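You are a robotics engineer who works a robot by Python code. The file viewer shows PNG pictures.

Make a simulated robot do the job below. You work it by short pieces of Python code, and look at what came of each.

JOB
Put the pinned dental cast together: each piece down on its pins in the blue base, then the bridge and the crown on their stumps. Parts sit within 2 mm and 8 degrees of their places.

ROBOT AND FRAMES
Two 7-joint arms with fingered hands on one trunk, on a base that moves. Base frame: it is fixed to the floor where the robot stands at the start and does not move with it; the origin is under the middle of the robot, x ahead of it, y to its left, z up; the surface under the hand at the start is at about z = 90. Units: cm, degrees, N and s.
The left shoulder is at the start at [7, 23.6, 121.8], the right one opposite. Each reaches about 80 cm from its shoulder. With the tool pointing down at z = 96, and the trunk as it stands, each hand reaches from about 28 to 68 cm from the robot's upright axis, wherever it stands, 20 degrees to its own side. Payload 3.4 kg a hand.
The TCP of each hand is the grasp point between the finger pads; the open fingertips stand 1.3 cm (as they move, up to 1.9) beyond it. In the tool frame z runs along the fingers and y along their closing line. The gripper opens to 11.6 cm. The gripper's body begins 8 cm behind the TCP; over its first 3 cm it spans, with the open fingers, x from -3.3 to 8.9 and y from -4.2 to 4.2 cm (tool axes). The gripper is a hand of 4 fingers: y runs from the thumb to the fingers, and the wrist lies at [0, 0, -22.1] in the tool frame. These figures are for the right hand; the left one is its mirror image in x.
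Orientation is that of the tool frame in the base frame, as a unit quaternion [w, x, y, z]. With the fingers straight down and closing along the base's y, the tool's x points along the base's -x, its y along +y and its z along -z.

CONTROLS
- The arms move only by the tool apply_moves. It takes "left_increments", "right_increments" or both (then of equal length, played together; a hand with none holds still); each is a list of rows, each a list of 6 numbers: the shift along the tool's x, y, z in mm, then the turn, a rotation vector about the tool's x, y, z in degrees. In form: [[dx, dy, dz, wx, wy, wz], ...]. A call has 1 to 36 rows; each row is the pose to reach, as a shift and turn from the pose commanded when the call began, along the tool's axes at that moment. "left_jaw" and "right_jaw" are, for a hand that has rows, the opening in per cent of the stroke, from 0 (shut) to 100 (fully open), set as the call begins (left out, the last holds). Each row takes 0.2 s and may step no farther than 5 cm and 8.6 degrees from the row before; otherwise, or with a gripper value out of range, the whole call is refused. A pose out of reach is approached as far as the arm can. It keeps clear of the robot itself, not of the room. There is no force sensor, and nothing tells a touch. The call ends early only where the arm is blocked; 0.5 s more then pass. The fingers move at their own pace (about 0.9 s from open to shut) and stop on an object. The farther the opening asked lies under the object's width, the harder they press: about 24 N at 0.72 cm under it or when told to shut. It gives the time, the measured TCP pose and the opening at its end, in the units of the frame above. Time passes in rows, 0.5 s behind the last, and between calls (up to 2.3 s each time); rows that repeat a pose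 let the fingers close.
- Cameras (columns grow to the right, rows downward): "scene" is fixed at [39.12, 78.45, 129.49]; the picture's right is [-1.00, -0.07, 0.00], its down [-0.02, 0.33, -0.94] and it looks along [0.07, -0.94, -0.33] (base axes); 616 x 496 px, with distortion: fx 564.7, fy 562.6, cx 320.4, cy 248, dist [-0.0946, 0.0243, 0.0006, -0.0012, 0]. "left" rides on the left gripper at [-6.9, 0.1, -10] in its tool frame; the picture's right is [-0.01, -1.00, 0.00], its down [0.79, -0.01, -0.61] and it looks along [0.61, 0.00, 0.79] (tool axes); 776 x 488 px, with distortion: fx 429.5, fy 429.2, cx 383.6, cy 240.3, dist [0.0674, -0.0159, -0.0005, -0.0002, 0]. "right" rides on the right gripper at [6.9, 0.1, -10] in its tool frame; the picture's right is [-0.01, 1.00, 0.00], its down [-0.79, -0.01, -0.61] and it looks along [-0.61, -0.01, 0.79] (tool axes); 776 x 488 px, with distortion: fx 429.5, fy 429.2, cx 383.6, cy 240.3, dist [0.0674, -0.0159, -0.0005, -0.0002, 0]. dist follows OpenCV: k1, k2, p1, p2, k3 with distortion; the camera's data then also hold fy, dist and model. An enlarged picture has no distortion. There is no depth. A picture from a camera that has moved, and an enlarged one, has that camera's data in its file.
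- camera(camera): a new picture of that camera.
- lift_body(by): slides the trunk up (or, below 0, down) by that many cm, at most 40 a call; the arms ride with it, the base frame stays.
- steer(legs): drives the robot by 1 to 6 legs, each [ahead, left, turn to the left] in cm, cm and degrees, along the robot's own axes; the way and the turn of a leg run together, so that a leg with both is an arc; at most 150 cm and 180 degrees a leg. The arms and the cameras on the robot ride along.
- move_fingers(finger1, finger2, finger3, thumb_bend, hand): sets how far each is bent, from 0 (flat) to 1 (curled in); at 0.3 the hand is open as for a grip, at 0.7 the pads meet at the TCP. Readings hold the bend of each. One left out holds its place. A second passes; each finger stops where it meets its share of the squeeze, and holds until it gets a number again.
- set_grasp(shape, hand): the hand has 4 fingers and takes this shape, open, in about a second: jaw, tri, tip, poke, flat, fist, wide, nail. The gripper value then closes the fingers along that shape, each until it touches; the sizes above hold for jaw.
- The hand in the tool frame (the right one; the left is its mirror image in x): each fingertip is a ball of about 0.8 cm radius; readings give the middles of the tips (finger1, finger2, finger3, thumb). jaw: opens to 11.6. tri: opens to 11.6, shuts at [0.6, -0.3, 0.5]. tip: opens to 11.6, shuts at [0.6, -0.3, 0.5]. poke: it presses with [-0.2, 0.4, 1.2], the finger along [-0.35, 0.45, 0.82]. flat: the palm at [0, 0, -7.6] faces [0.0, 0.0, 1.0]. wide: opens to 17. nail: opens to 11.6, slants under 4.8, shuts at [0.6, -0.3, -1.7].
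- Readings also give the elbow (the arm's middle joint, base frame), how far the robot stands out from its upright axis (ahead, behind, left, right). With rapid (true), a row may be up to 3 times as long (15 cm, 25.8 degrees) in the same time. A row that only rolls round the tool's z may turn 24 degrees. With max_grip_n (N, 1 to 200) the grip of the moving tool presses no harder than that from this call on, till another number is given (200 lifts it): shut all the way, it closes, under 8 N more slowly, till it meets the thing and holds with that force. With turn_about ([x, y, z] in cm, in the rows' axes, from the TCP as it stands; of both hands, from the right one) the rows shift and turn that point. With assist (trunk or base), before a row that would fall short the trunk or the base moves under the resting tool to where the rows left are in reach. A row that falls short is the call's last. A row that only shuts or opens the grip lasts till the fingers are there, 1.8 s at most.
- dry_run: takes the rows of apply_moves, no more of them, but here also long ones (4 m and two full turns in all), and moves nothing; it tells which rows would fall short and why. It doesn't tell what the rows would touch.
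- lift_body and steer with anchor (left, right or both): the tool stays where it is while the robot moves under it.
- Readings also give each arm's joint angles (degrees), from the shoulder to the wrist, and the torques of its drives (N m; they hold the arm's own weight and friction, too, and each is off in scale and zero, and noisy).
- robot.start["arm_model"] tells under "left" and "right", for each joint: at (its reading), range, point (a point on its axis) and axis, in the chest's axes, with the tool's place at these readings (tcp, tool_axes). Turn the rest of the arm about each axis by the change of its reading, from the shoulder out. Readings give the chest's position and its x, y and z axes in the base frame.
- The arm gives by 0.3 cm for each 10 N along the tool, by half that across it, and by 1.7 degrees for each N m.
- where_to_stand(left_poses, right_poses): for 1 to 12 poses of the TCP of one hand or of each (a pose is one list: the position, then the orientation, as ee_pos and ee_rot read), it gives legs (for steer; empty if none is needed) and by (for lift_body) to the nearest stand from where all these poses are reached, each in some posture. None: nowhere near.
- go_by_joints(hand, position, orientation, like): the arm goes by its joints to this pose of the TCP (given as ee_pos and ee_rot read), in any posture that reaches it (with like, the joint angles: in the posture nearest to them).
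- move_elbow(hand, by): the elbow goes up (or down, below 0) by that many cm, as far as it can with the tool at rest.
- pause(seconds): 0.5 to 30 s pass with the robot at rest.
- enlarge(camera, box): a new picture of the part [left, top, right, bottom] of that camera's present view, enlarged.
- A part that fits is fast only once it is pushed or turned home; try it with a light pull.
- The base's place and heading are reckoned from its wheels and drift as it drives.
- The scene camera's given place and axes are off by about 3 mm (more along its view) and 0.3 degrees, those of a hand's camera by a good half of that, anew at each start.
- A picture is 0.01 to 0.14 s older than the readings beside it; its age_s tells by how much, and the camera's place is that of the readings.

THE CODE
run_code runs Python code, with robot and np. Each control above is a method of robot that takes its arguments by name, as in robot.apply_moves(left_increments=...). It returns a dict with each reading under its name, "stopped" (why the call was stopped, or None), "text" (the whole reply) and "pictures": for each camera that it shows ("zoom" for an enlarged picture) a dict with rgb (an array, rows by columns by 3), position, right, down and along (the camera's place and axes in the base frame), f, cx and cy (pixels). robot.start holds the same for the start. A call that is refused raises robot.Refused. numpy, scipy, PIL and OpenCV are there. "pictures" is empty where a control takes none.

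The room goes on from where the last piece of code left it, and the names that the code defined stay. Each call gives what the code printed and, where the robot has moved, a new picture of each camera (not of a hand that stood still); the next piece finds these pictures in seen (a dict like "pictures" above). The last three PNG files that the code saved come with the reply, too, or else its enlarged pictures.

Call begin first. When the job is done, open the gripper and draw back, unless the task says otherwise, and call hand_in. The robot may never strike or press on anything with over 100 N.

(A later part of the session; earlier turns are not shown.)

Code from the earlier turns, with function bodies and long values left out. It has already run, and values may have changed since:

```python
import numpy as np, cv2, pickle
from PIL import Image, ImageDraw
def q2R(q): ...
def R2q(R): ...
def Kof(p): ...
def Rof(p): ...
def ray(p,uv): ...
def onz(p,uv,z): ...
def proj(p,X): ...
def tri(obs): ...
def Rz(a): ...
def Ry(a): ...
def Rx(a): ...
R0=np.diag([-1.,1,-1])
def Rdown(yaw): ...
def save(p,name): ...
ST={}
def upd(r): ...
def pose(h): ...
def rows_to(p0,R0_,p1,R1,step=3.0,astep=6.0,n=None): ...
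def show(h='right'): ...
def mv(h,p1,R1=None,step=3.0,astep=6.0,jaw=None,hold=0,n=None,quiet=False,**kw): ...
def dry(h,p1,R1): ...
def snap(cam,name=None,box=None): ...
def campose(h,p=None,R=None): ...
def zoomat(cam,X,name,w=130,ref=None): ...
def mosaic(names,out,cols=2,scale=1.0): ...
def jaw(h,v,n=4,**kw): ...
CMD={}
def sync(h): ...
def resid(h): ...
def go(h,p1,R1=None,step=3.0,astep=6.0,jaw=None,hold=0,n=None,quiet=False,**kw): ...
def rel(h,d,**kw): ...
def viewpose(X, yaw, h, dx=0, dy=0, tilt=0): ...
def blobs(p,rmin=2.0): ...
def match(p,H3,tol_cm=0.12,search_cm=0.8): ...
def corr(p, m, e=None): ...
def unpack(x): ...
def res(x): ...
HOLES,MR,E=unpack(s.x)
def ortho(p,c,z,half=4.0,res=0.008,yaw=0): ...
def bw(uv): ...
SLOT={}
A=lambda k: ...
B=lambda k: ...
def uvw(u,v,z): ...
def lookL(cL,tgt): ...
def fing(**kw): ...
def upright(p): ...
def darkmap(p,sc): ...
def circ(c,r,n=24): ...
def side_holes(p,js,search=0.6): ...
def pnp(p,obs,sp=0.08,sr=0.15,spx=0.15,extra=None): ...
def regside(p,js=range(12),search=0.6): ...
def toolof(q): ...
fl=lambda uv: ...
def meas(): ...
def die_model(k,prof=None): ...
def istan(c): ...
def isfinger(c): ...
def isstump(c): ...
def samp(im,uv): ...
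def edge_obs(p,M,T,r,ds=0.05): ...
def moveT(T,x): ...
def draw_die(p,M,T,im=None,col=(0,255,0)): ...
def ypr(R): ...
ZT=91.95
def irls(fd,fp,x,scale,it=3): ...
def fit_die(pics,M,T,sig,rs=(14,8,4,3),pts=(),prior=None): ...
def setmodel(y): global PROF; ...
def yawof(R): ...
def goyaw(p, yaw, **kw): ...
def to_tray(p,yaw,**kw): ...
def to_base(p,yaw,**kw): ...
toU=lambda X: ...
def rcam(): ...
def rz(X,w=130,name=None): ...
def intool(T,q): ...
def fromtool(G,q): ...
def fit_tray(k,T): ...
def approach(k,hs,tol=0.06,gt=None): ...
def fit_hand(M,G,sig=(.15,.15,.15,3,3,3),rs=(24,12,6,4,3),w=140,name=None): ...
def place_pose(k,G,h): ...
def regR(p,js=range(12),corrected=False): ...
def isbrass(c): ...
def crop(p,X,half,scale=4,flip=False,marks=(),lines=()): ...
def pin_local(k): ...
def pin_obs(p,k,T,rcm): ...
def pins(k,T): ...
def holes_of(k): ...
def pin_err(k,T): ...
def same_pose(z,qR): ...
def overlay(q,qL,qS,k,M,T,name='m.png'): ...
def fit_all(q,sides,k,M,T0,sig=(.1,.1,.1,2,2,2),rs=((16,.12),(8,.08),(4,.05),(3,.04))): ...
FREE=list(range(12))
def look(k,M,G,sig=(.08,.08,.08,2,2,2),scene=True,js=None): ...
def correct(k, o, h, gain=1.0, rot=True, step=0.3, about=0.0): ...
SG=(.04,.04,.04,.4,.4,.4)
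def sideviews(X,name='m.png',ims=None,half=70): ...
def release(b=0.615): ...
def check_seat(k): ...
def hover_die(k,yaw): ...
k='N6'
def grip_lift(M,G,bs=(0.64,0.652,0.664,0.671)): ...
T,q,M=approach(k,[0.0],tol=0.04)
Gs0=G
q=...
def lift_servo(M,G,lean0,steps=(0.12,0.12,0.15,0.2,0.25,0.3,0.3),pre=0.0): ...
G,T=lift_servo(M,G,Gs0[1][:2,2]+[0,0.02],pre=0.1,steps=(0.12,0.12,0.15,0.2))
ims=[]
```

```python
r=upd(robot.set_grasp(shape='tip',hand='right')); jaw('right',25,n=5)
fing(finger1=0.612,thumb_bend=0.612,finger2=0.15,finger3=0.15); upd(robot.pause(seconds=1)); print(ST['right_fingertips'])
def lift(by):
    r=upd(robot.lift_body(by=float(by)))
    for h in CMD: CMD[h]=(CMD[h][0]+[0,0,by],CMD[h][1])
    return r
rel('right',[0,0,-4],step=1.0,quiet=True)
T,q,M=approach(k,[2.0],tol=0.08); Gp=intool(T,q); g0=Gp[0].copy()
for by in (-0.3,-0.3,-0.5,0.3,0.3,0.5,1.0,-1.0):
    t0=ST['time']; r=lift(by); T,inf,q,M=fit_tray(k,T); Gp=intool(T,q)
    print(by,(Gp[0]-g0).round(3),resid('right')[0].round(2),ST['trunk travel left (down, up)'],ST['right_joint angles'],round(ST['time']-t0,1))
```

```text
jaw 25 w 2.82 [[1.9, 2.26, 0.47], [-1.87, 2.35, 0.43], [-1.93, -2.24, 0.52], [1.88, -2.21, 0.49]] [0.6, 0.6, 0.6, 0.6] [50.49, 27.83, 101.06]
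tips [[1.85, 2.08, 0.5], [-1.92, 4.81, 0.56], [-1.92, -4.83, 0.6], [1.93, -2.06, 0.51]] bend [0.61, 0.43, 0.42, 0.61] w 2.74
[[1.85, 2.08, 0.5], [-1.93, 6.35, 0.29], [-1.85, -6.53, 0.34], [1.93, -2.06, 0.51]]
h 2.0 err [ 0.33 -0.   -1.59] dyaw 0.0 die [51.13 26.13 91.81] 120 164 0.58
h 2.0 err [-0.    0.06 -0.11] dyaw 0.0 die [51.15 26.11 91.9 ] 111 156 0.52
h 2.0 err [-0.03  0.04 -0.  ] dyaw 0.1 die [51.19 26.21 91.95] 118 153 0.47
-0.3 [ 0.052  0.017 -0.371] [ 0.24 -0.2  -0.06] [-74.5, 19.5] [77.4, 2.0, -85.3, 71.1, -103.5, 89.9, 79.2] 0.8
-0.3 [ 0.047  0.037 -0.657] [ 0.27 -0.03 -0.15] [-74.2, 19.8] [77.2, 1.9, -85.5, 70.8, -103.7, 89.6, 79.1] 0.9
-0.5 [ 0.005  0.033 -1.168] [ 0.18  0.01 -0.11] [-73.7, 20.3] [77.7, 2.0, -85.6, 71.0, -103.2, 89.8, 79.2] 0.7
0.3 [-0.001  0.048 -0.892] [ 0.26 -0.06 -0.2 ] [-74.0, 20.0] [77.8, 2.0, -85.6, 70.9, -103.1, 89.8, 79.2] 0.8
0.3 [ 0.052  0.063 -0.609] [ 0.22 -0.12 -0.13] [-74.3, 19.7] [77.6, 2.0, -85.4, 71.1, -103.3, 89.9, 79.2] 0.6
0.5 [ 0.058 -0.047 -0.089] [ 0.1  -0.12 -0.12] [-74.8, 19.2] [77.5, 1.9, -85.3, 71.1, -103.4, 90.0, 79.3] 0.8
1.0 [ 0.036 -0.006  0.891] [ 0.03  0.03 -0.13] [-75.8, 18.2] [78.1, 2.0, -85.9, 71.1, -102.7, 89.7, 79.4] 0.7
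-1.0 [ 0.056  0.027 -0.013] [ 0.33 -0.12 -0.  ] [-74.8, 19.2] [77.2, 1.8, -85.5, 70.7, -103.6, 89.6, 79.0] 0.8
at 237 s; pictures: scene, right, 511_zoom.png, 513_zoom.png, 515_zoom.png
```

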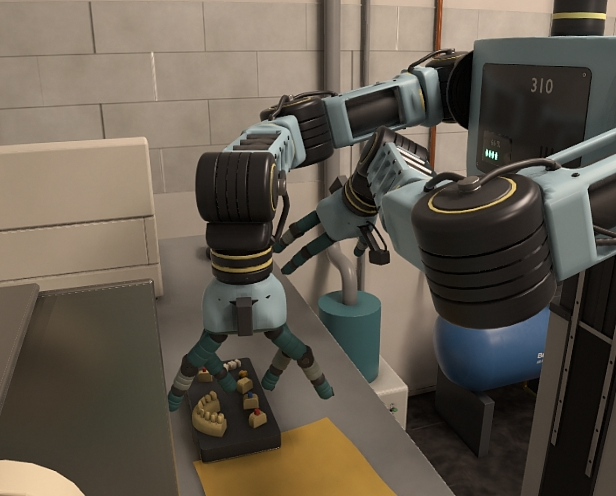

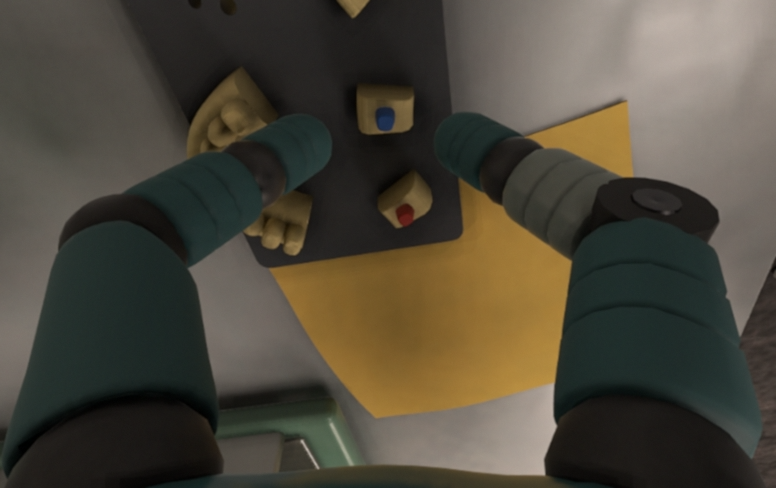

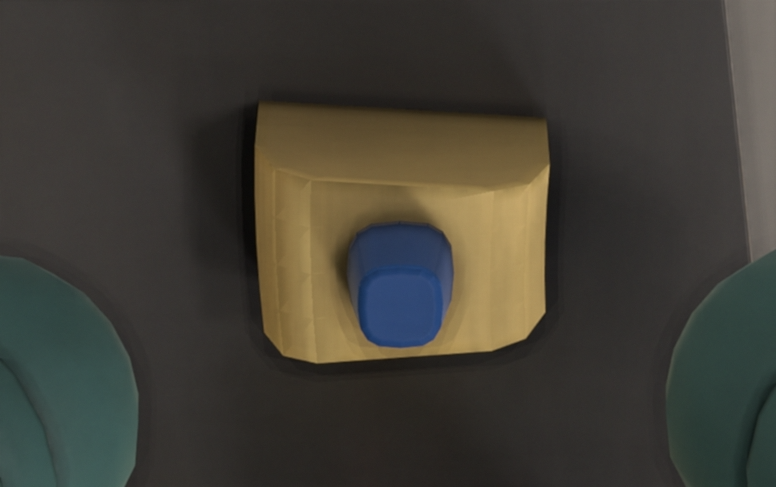

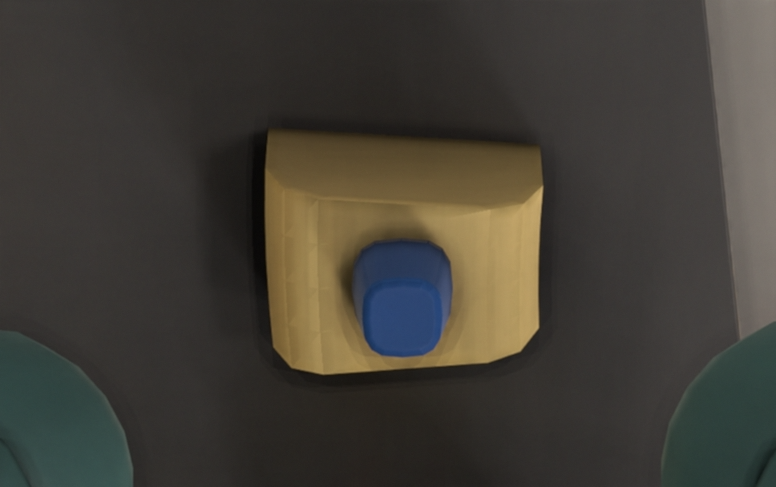

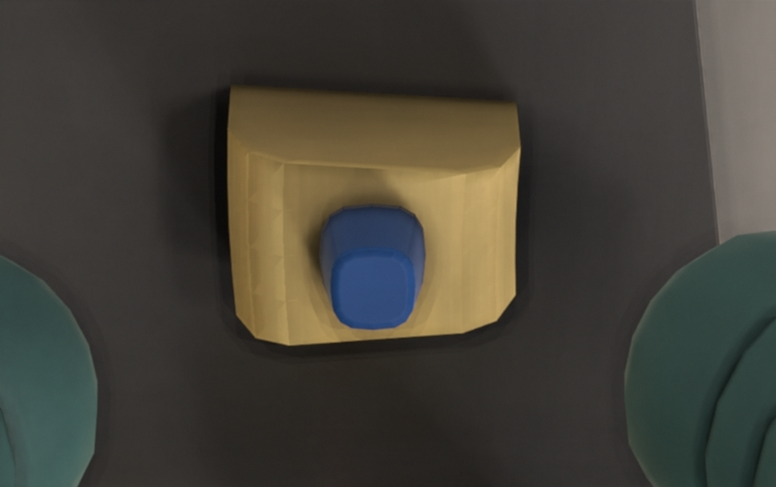

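```python
fing(finger2=0.15,finger3=0.15)
GT=np.array([1.9,0,1.50])
T,q,M=approach(k,[0.4,0.0],tol=0.04); G=intool(T,q); print(G[0]); Gs0=G
ims=[]
for b1,bt in ((0.64,0.64),(0.652,0.652),(0.665,0.662)):
    fing(finger1=b1,thumb_bend=bt); G,T,q=fit_hand(M,G)
ims.append(draw_die(q,M,T))
lift(0.4); G,T,q=fit_hand(M,G); ims.append(draw_die(q,M,T)); print(ST['right_fingertips'])
for i in range(2):
    upd(robot.pause(seconds=2)); G,T,q=fit_hand(M,G); ims.append(draw_die(q,M,T)); print(ST['right_fingertips'])
mosaic(ims,'m.png'); z=zoomat('scene',T[0]+[0,0,0.5],'S0z',w=100)
```

```text
tips [[1.85, 2.08, 0.5], [-1.89, 7.94, -0.18], [-1.88, -7.93, -0.23], [1.93, -2.06, 0.51]] bend [0.61, 0.16, 0.15, 0.61] w 2.74
h 0.4 err [-0.04 -0.04 -1.57] dyaw 0.1 die [51.21 26.15 91.89] 118 155 0.45
h 0.4 err [-0.02 -0.01  0.03] dyaw -0.2 die [51.22 26.15 91.95] 74 152 1.02
h 0.0 err [-0.03  0.02 -0.4 ] dyaw -0.1 die [51.21 26.17 91.92] 93 150 0.65
h 0.0 err [ 0.03 -0.01 -0.  ] dyaw -0.5 die [51.19 26.08 91.85] 73 146 1.0
[ 1.92  -0.024  1.5  ]
tips [[1.9, 1.71, 0.6], [-1.89, 7.94, -0.18], [-1.88, -7.93, -0.23], [1.85, -1.64, 0.52]] bend [0.64, 0.16, 0.15, 0.64] w 1.86
in hand [ 1.884 -0.008  1.513] ypr [-90.02  -0.37   0.23] 81 136 0.77
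tips [[1.94, 1.57, 0.5], [-1.89, 7.94, -0.18], [-1.88, -7.93, -0.23], [1.76, -1.58, 0.45]] bend [0.65, 0.16, 0.15, 0.65] w 1.64
in hand [ 1.931 -0.028  1.455] ypr [-90.51  -1.64  -0.61] 88 120 0.52
tips [[1.91, 1.46, 0.53], [-1.89, 7.94, -0.18], [-1.88, -7.93, -0.23], [1.76, -1.34, 0.47]] bend [0.65, 0.16, 0.15, 0.67] w 1.35
in hand [1.938 0.01  1.46 ] ypr [-90.59  -1.96  -0.67] 77 100 0.41
in hand [ 1.986 -0.013  1.384] ypr [-90.82  -1.42  -2.35] 80 98 0.17
[[1.91, 1.42, 0.6], [-1.89, 7.94, -0.18], [-1.88, -7.93, -0.23], [1.76, -1.34, 0.47]]
in hand [ 1.983 -0.013  1.383] ypr [-90.81  -1.41  -2.15] 80 98 0.15
[[1.91, 1.42, 0.6], [-1.89, 7.94, -0.18], [-1.88, -7.93, -0.23], [1.76, -1.34, 0.47]]
in hand [ 1.982 -0.013  1.386] ypr [-90.83  -1.46  -2.15] 80 97 0.17
[[1.91, 1.42, 0.6], [-1.89, 7.94, -0.18], [-1.88, -7.93, -0.23], [1.76, -1.34, 0.47]]
at 247 s; pictures: scene, right, left, m.png, S0z.png
```

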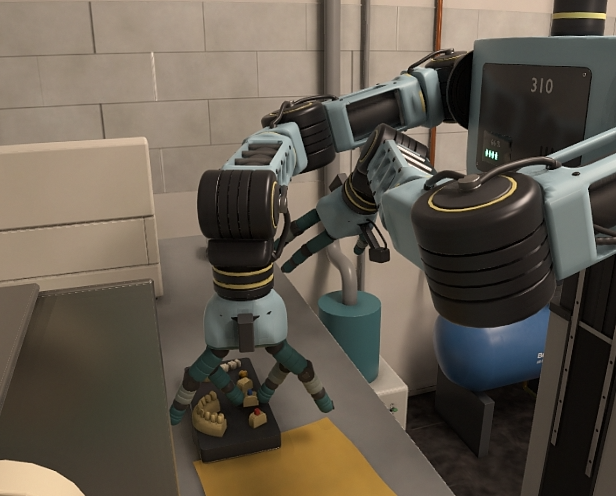

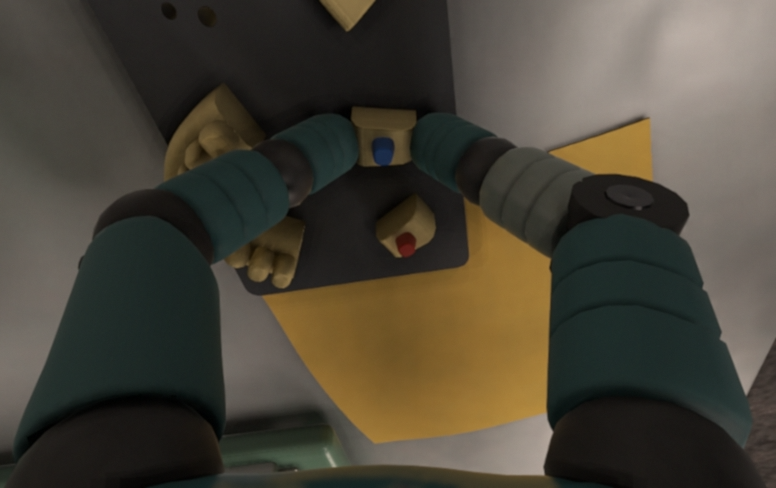

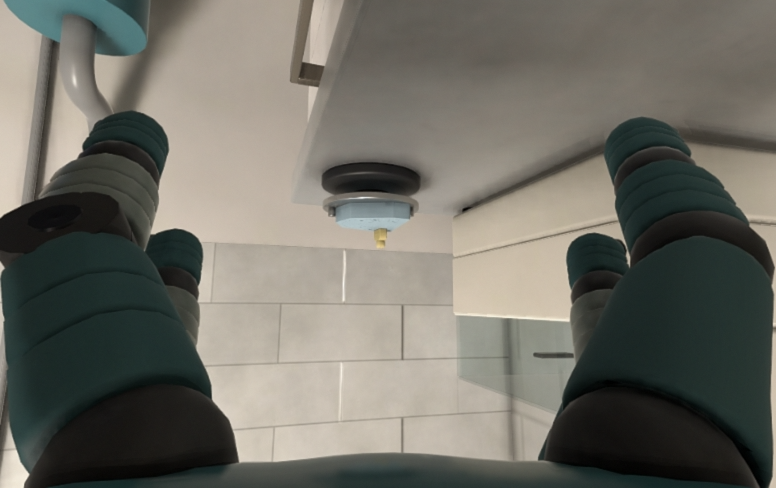

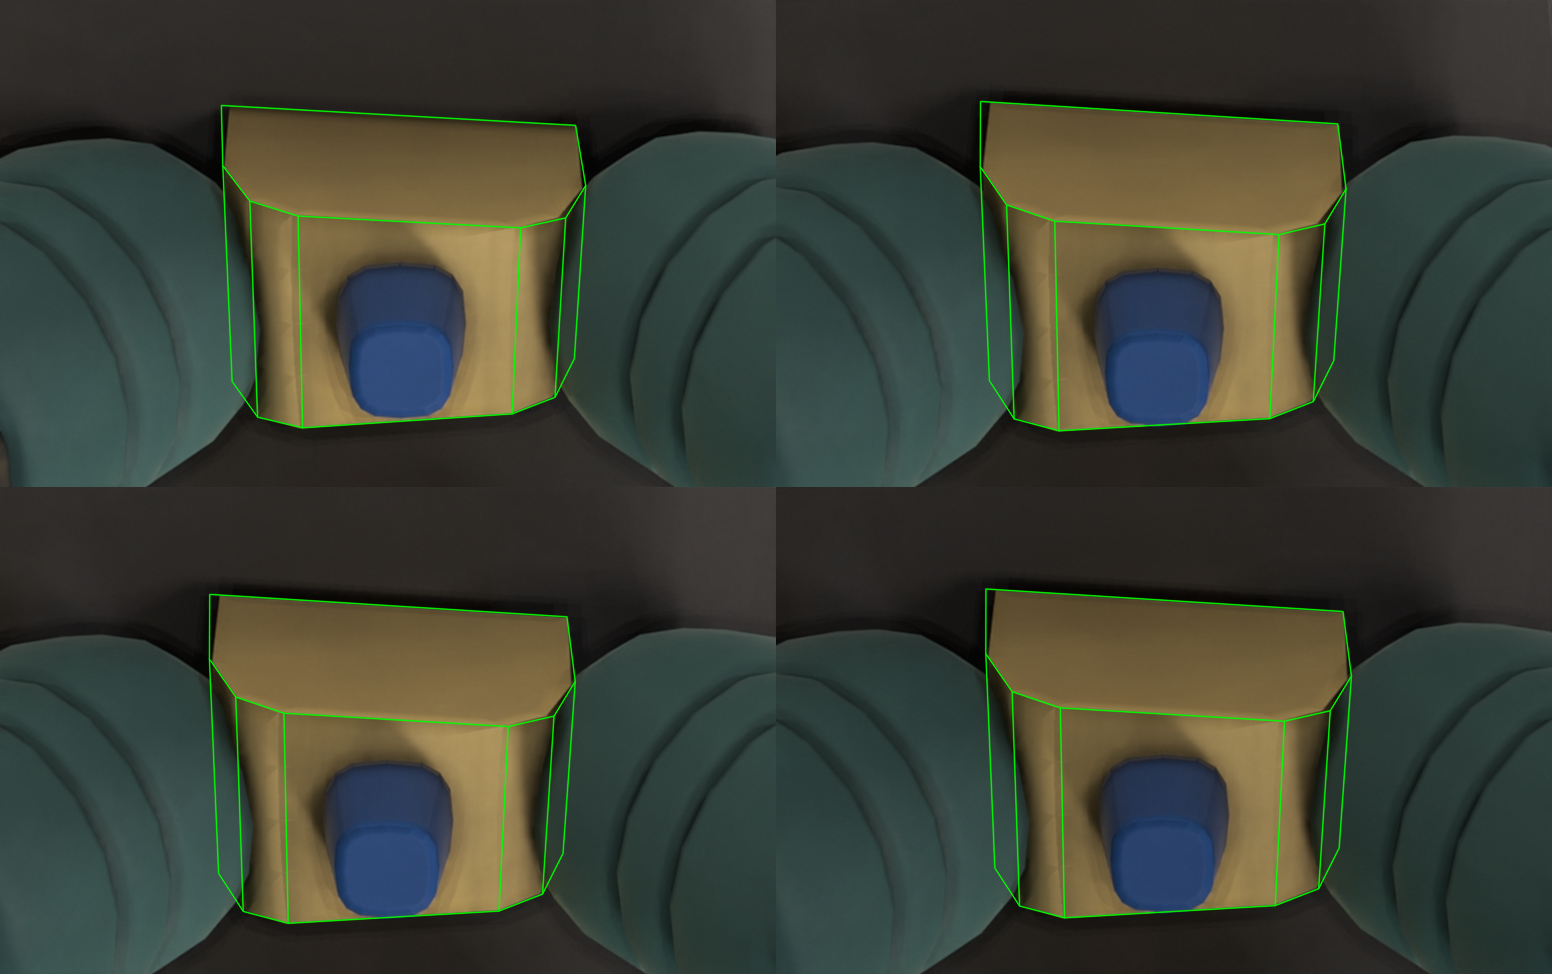

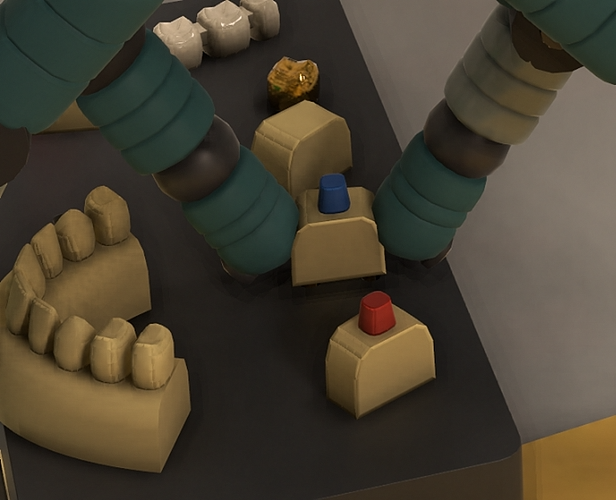

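```python
def lift_out(M,G,steps=(0.4,0.4,0.5,1.5)):
    z0=G[0][2]
    for by in steps:
        lift(by); G,T,q=fit_hand(M,G)
        if G[0][2]>z0+0.2: print('slipping'); break
    save(draw_die(q,M,T),'fit.png'); zoomat('scene',T[0]+[0,0,-0.5],'S0z',w=100); return G,T
G,T=lift_out(M,G)
```

```text
in hand [ 1.957 -0.011  1.395] ypr [-90.73  -1.28  -0.86] 79 97 0.2
in hand [ 1.965 -0.012  1.389] ypr [-90.72  -1.28  -1.2 ] 81 96 0.15
in hand [ 1.957 -0.012  1.394] ypr [-90.67  -1.06  -0.81] 84 97 0.11
in hand [ 1.954 -0.011  1.404] ypr [-90.9   -1.73  -0.89] 72 92 0.18
at 250 s; pictures: scene, right, left, fit.png, S0z.png
```

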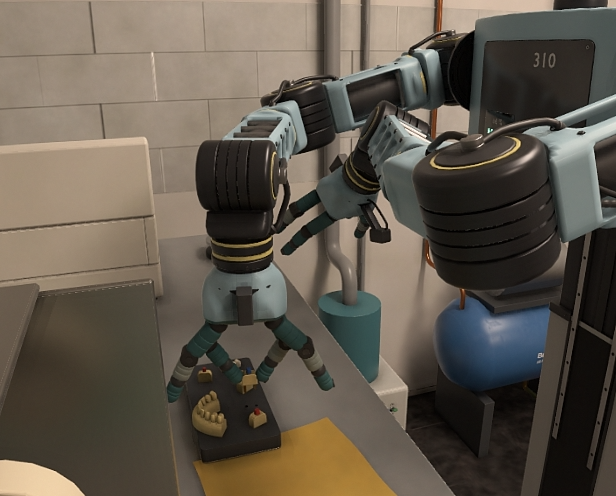

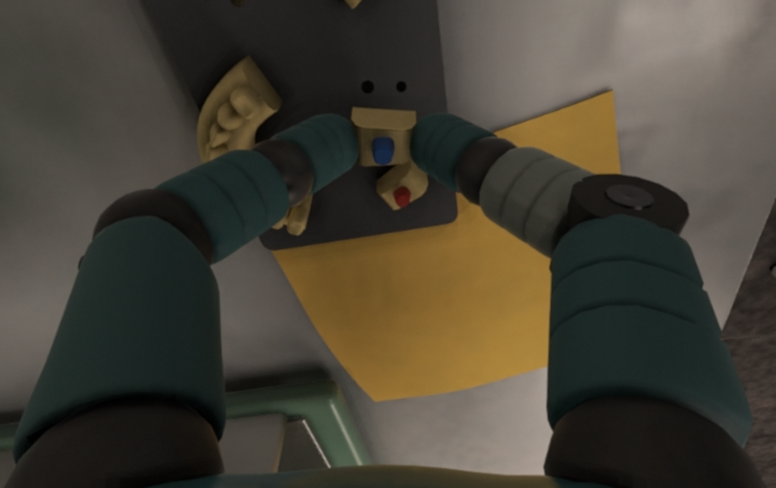

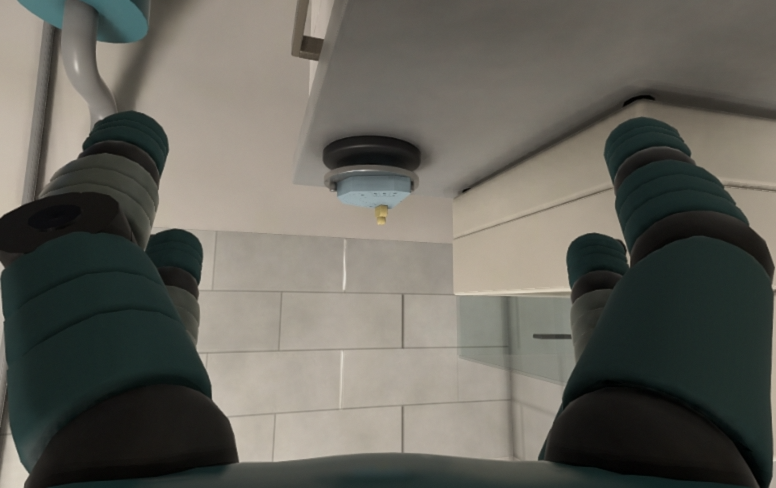

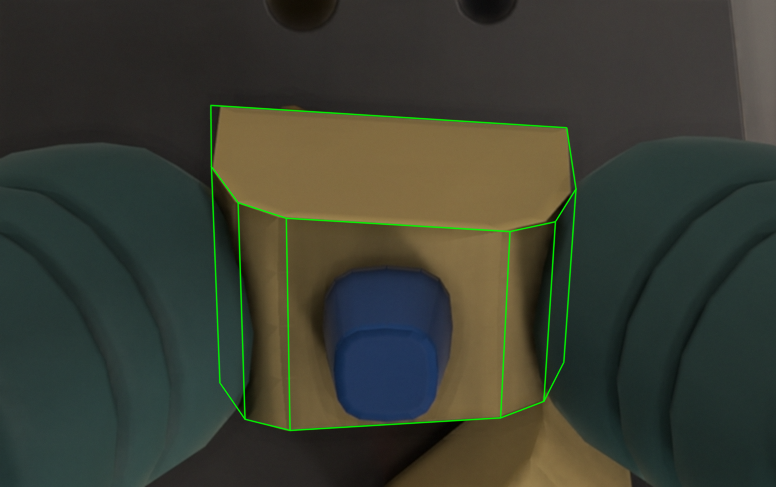

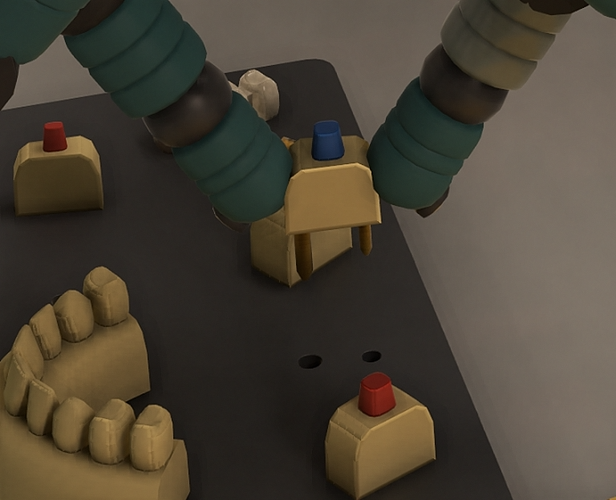

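```python
P=onz(corr(seen['right'],MR),np.array([(367,87),(401,86.5)]),ZT); print('spacing',np.linalg.norm(P[0]-P[1]))
def carry(k,G,yaw,up=3.2,h=3.6):
    rel('right',[0,0,7],step=1.0,quiet=True); lift(-up)
    p=SLOT[k]['c']+[0,0,h]-Rdown(yaw)@G[0]
    to_base(p,yaw,step=1.5,astep=5)
carry(k,G,10.2)
G,T,q=fit_hand(M,G)
o=look(k,M,G,(.1,.1,.1,2,2,2)); print(o['inf'])
overlay(o['q'],o['qL'],o['qS'],k,M,o['T'])
```

```text
spacing 1.1448328766744003
right cmd [ 69.619 -30.794 100.216] ypr [10.2  0.   0. ] res [ 0.07  0.02 -0.26] [-0.11 -0.01 -0.1 ] w 1.3 J [72.6, 85.0, -74.5, 80.9, -91.3, 87.7, 98.5]
in hand [1.82  0.01  1.627] ypr [-89.72   0.45   1.34] 71 71 0.18
h 3.29 long [0.232 0.052 1.994] short [0.225 0.051 2.393] ypr [ 0.08 -0.05  0.82] G [1.92 0.   1.48] n [74, 82, 51] 184 holes 7 [8, 10] rms 0.03 [0.15, 0.24]
{'n': [74, 82, 51], 'inl': 184, 'nuis': array([-1.146, -0.009,  0.023,  0.013]), 'sd': array([0.003, 0.003, 0.005, 0.253, 0.309, 0.141])}
at 266 s; pictures: scene, right, left, m.png
```

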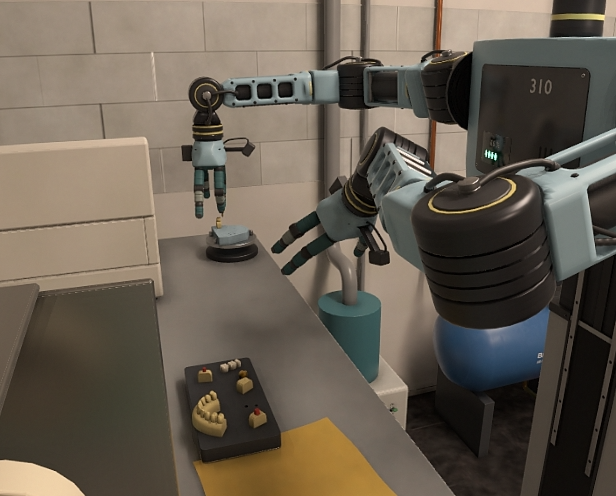

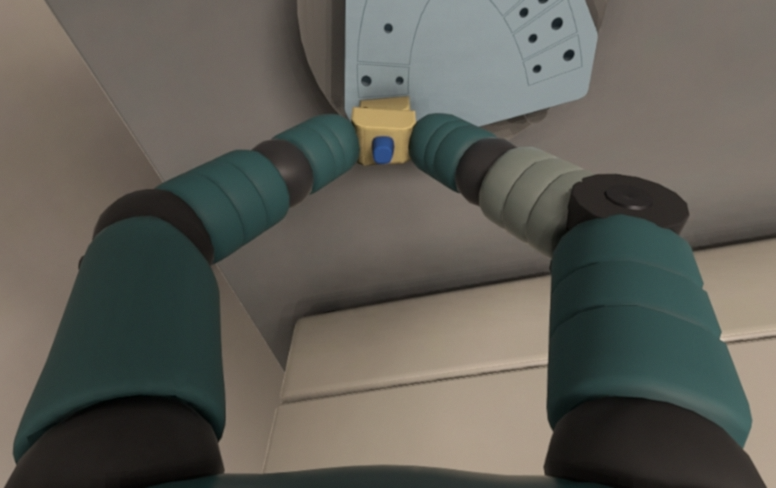

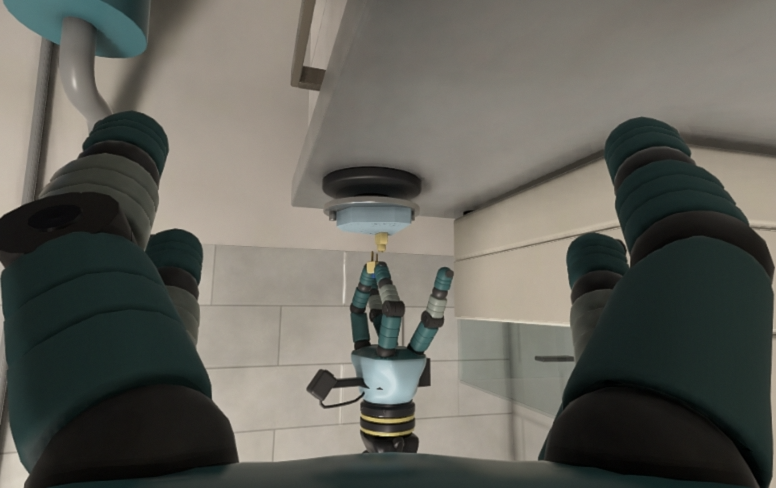

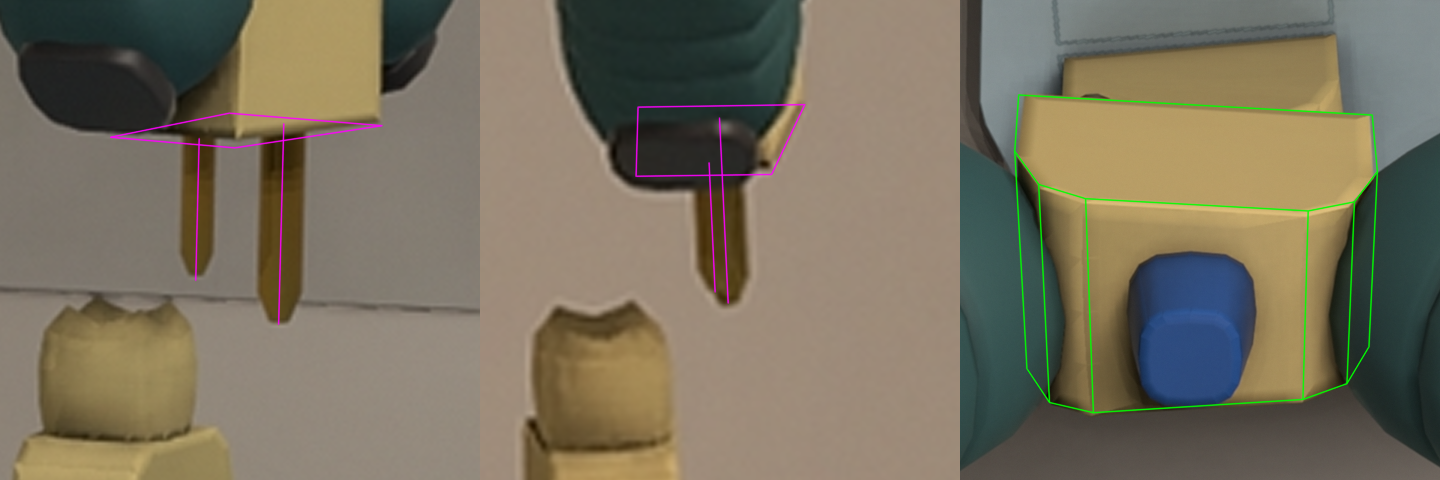

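```python
def correct(k,o,h,gain=1.0,rot=True,step=0.3,about=0.0,off=(0,0)):
    T=o['T']; pt,Rt=toolof(o['q']); dR=Rz(SLOT[k]['a'])@T[1].T if rot else np.eye(3)
    X=T[0]-T[1][:,2]*about; goal=SLOT[k]['c']+[0,0,h-about]+Rz(SLOT[k]['a'])@[off[0],off[1],0]
    d=goal-X; d[:2]*=gain
    dp=d+(dR-np.eye(3))@(pt-X)
    go('right',CMD['right'][0]+dp,dR@CMD['right'][1],step=step,astep=1.0,hold=1,quiet=True)
def slot_err(k,o): return o['e'][:,:2]@Rz(SLOT[k]['a'])[:2,:2]
def align(k,M,o,Gf,off1,off2,h0=2.4,js=None):
    correct(k,o,h0,about=1.1,off=off1,rot=True); o=look(k,M,Gf,SG,js=js)
    for it in range(4):
        if np.abs(slot_err(k,o)[0]-off1).max()<0.06: break
        correct(k,o,h0,about=1.1,off=off1,rot=False,gain=0.8); o=look(k,M,Gf,SG,js=js)
    correct(k,o,1.6,about=1.1,off=off1,rot=False,gain=0.5,step=0.2); o=look(k,M,Gf,SG,js=js)
    for it in range(8):
        if np.linalg.norm(slot_err(k,o)[0]-off2)<0.04 and o['e'][0,2]<0.24: break
        correct(k,o,1.47,about=1.1,rot=False,gain=0.6,off=off2); o=look(k,M,Gf,SG,js=js)
    overlay(o['q'],o['qL'],o['qS'],k,M,o['T']); print(slot_err(k,o)); return o
Gf=o['G']; print(ypr(R0@Gf[1]))
o=align(k,M,o,Gf,(0,-0.09),(0,-0.02))
```

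```text
[-89.9   -0.14   0.72]
h 2.50 long [-0.03  -0.026  1.21 ] short [-0.029 -0.021  1.598] ypr [-0.23 -0.64  0.39] G [ 1.93 -0.02  1.47] n [88, 82, 49] 191 holes 8 [7, 10] rms 0.03 [0.11, 0.14]
h 1.60 long [-0.07  -0.072  0.303] short [-0.069 -0.069  0.694] ypr [-0.21 -0.43  0.31] G [ 1.94 -0.01  1.49] n [78, 69, 48] 167 holes 5 [9, 10] rms 0.02 [0.52, 0.28]
h 1.46 long [-0.037 -0.031  0.162] short [-0.038 -0.028  0.555] ypr [-0.07 -0.4   0.32] G [ 1.94 -0.    1.47] n [85, 66, 46] 174 holes 5 [7, 10] rms 0.02 [0.13, 0.37]
[[ 0.024 -0.042]
 [ 0.021 -0.043]]
at 270 s; pictures: scene, right, m.png
```

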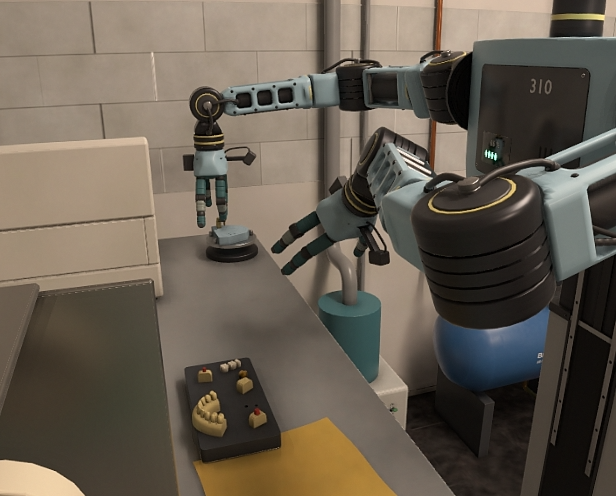

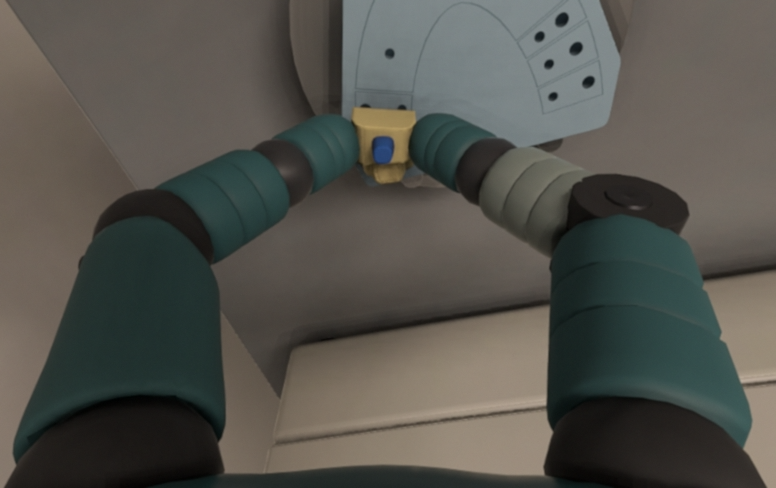

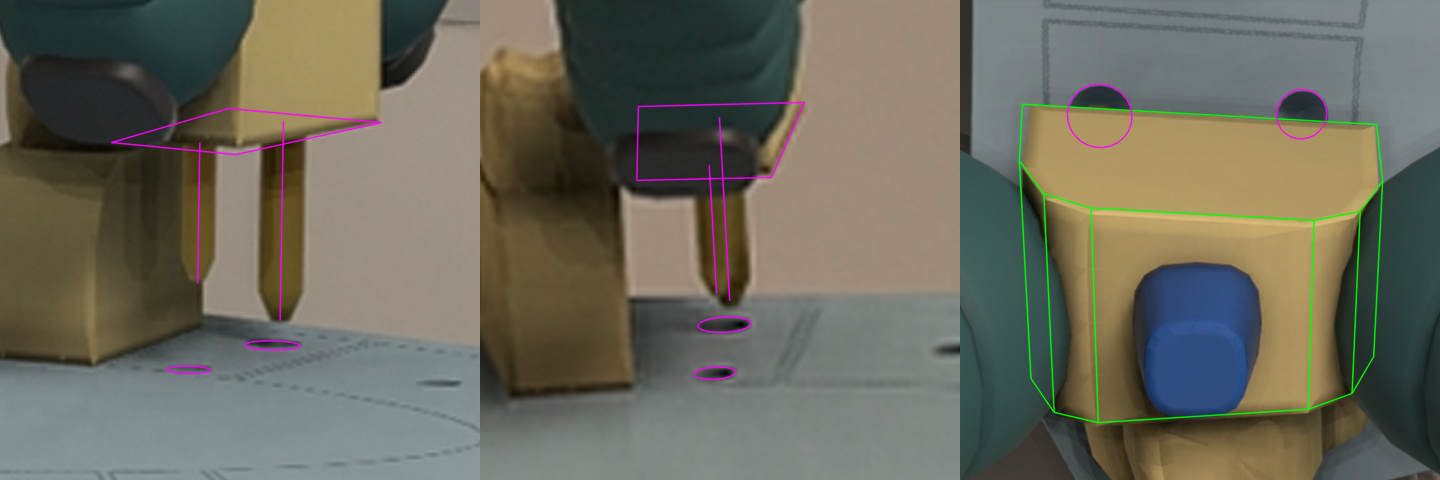

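```python
def enter(k,M,o,Gf,js=None):
    correct(k,o,1.05,rot=False,gain=0.3,step=0.15,about=1.1); o=look(k,M,Gf,(.06,.06,.06,1,1,1),js=js)
    overlay(o['q'],o['qL'],o['qS'],k,M,o['T'],'m0.png')
    if np.abs(o['e'][:,:2]).max()<0.075 and abs(o['G'][0][2]-Gf[0][2])<0.08 and np.abs(o['a']).max()<3.5:
        correct(k,o,0.6,rot=False,gain=0.5,step=0.15,about=0.8); o=look(k,M,o['G'],(.06,.06,.06,1,1,1),js=js)
        overlay(o['q'],o['qL'],o['qS'],k,M,o['T'],'m1.png')
    return o
o=enter(k,M,o,Gf)
```

```text
h 1.10 long [ 0.025 -0.031 -0.175] short [ 0.023 -0.023  0.175] ypr [-0.32 -2.51  1.86] G [ 1.92 -0.04  1.46] n [94, 61, 39] 170 holes 5 [9, 9] rms 0.02 [0.59, 0.16]
h 0.57 long [ 0.004 -0.026 -0.699] short [ 0.019 -0.022 -0.359] ypr [-0.89 -3.02  2.02] G [ 1.92 -0.06  1.46] n [88, 32, 14] 115 holes 4 [8, 8] rms 0.02 [0.23, 0.14]
at 272 s; pictures: scene, right, m0.png, m1.png
```

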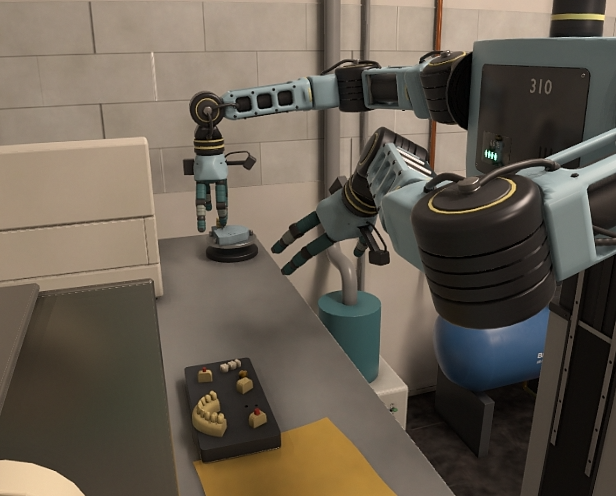

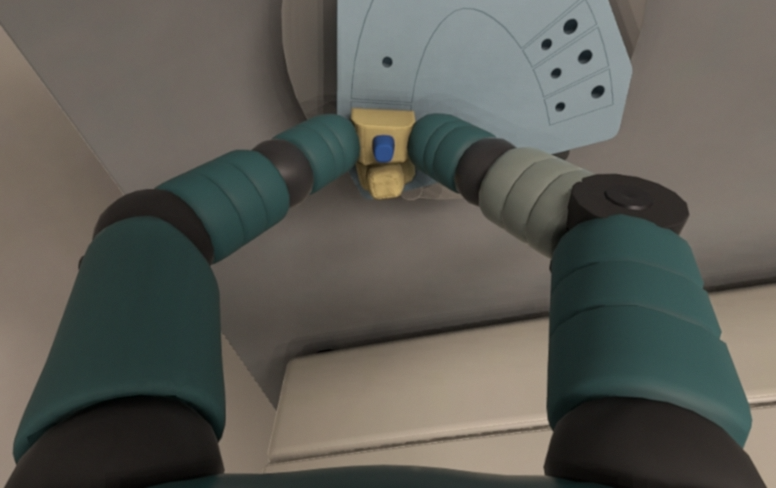

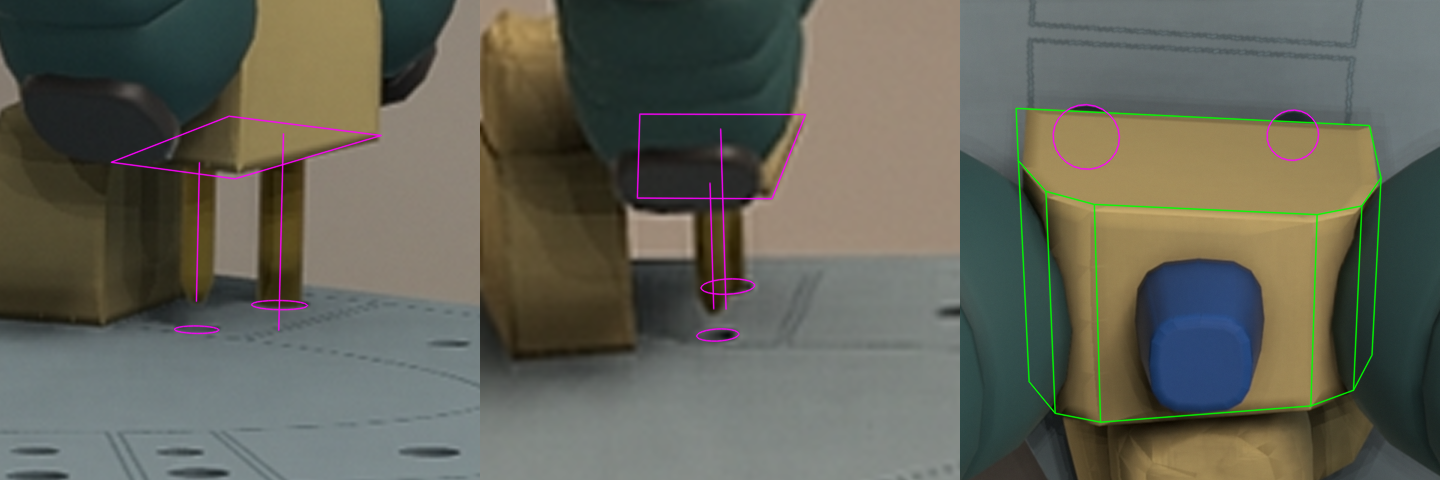

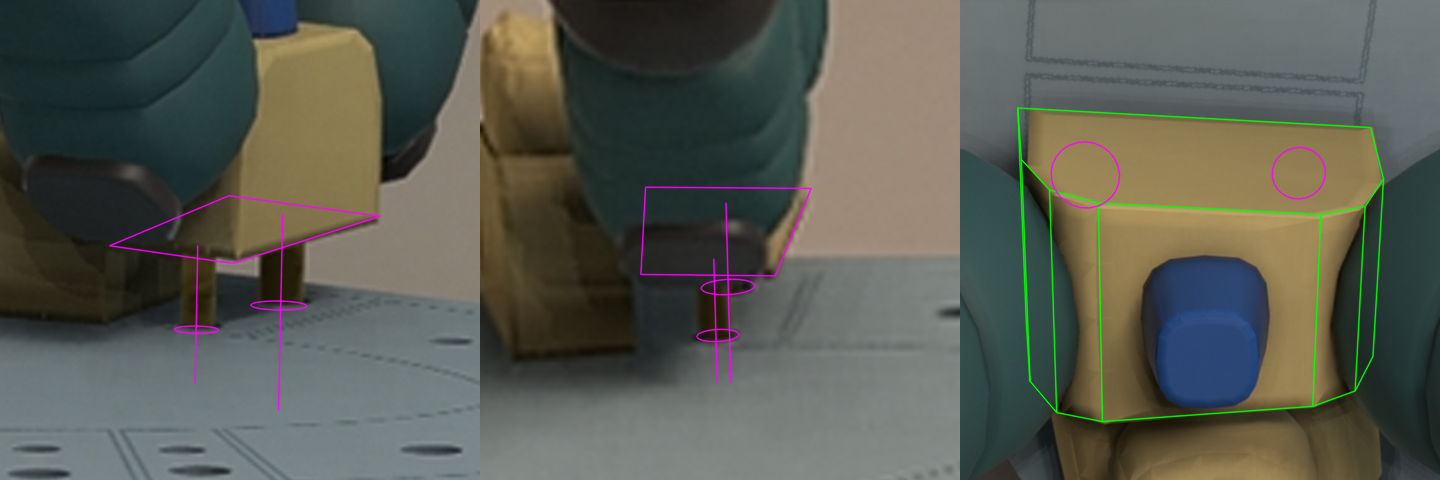

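```python
def seat(k,M,o,steps):
    ims=[]
    for dz in steps:
        rel('right',[0,0,-dz],step=0.12,hold=1,quiet=True); print(pose('right')[0],resid('right')[0].round(2),ST['right_joint torques'][:3])
        G,T,q=fit_hand(M,o['G'],sig=(.06,.06,.1,1,1,1))
    sideviews(SLOT[k]['c']+[0,0,0.5],'m0.png')
seat(k,M,o,(0.35,0.2,0.1))
release()
for j in holes_of(k): FREE.remove(j)
check_seat(k)
```

```text
[ 69.59 -30.73  96.85] [ 0.25  0.07 -0.15] [9.04, 3.82, 5.15]
in hand [ 1.87  -0.019  1.744] ypr [-89.98  -0.89  -0.62] 80 85 0.11
[ 69.56 -30.63  96.86] [0.22 0.17 0.06] [6.99, 3.2, 4.59]
in hand [ 1.902 -0.026  1.673] ypr [-90.23  -1.     1.04] 71 88 0.29
[ 69.56 -30.68  96.7 ] [ 0.22  0.12 -0.  ] [8.48, 4.35, 5.15]
in hand [ 1.83  -0.083  1.579] ypr [-90.31  -1.03   0.92] 78 94 0.28
tips [[1.86, 1.5, 0.55], [-1.89, 7.94, -0.18], [-1.88, -7.93, -0.23], [2.06, -1.64, 0.63]] bend [0.65, 0.16, 0.15, 0.67] w 1.6
tips [[1.86, 1.5, 0.55], [-1.89, 7.94, -0.18], [-1.88, -7.93, -0.23], [1.89, -1.97, 0.61]] bend [0.65, 0.16, 0.15, 0.63] w 2.08
tips [[1.87, 1.85, 0.57], [-1.89, 7.94, -0.18], [-1.88, -7.93, -0.23], [1.85, -2.12, 0.43]] bend [0.62, 0.16, 0.15, 0.61] w 2.55
N6 off [ 0.014  0.025 -0.004] [-1.   -0.01  0.16] 53 130 ['AS', 'P5b', 'P5s', 'M6b', 'M6s', 'M7s'] [ 0.041  0.015  0.055  0.    -0.031  0.009]
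at 280 s; pictures: scene, right, m0.png, m.png
```

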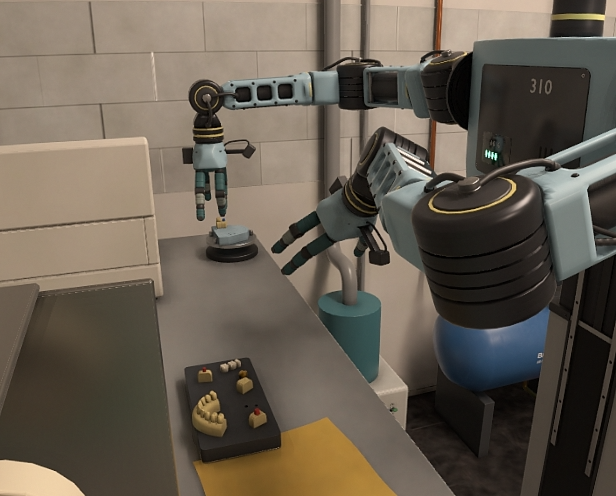

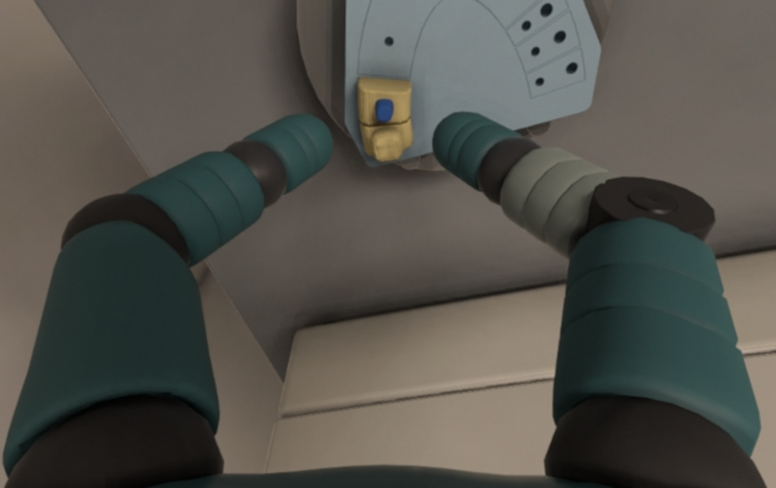

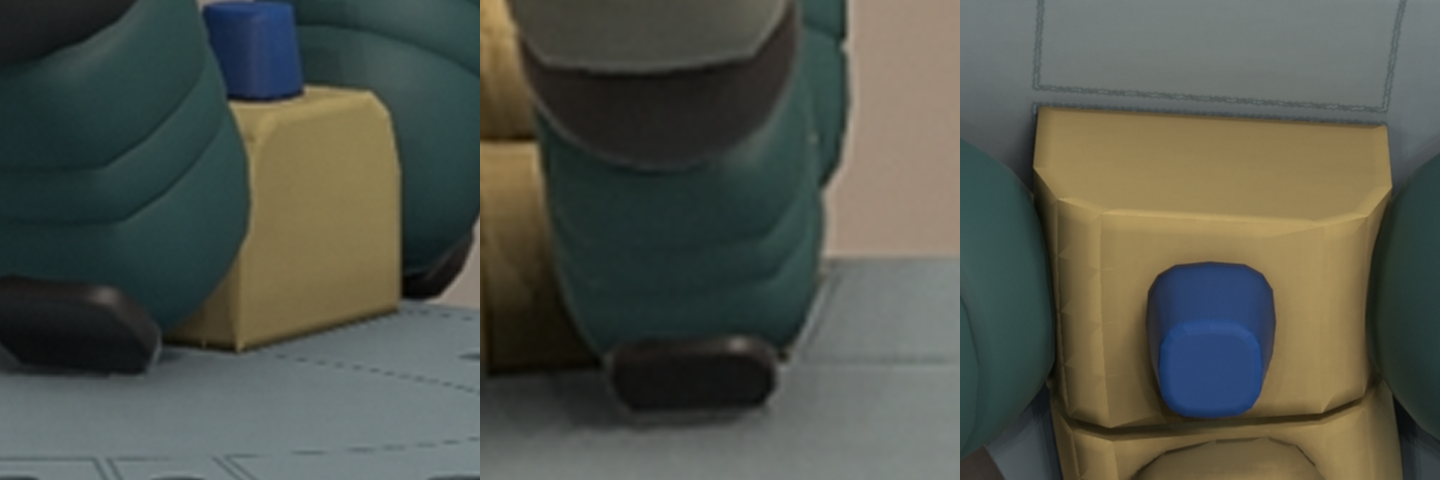

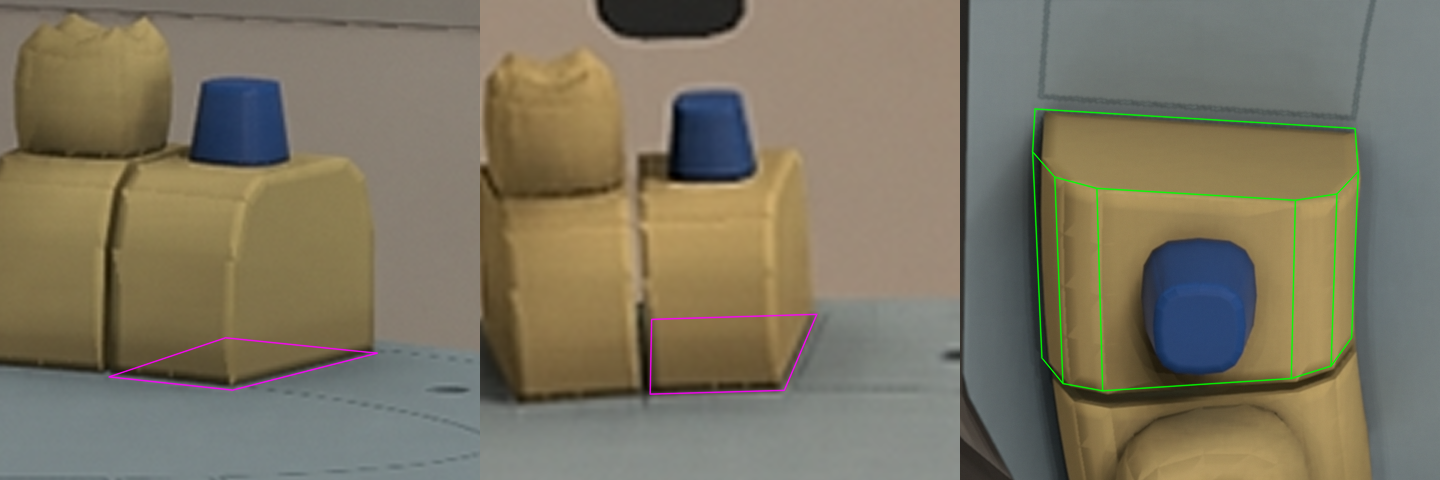

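```python
im=np.array(Image.open('m1.png')).astype(int)
for n,(x,y_) in dict(pinL=(207,290),pinL2=(295,275),tanL=(300,120),tanshadow=(60,280),tanshadow2=(130,280),pinS=(705,310),tanS=(540,260),tanS2=(600,300)).items(): c=im[y_,x]; print(n,c,round(c[0]/c[2],2))
im=np.array(Image.open('m0.png')).astype(int)
k='P5'; GT=np.array([1.9,0,1.52])
hover_die(k,106)
T,q,M=approach(k,[1.5,0.4,0.0],tol=0.04); G=intool(T,q); print(G[0])
save(draw_die(q,M,T),'fit.png'); z=zoomat('scene',T[0]+[0,0,1],'S0z',w=100)
```

```text
pinL [46 40 14] 3.29
pinL2 [35 28  6] 5.83
tanL [136 123  79] 1.72
tanshadow [37 34 20] 1.85
tanshadow2 [19 19 11] 1.73
pinS [31 25  7] 4.43
tanS [62 54 34] 1.82
tanS2 [30 26 13] 2.31
right cmd [57.247 23.247 95.97 ] ypr [106.   0.   0.] res [ 0.17  0.22 -0.21] [-0.05 -0.25 -0.15] w 2.71 J [76.9, 10.7, -83.2, 70.6, -103.9, 89.6, 66.2]
h 1.5 err [-0.26 -0.11 -0.85] dyaw -0.4 die [57.78 21.43 91.93] 95 133 0.55
h 1.5 err [-0.06 -0.04 -0.02] dyaw -0.2 die [57.78 21.38 91.83] 111 133 0.42
h 1.5 err [ 0.03 -0.   -0.02] dyaw -0.2 die [57.76 21.36 91.82] 113 129 0.39
h 0.4 err [ 0.03 -0.01 -1.12] dyaw -0.1 die [57.76 21.36 91.82] 113 127 0.38
h 0.4 err [-0.14 -0.04 -0.11] dyaw -0.3 die [57.8  21.44 91.91] 99 135 0.52
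h 0.4 err [0.04 0.04 0.09] dyaw -0.2 die [57.73 21.47 91.87] 103 135 0.48
h 0.4 err [0.09 0.01 0.07] dyaw -0.4 die [57.76 21.48 91.89] 96 134 0.54
h 0.0 err [ 0.05 -0.02 -0.38] dyaw -0.5 die [57.68 21.48 92.01] 108 135 0.53
h 0.0 err [-0.06  0.03 -0.17] dyaw -0.4 die [57.71 21.38 91.93] 102 135 0.52
h 0.0 err [0.03 0.03 0.06] dyaw -0.4 die [57.79 21.49 91.81] 103 135 0.52
[ 1.88  -0.033  1.456]
at 294 s; pictures: scene, right, fit.png, S0z.png
```

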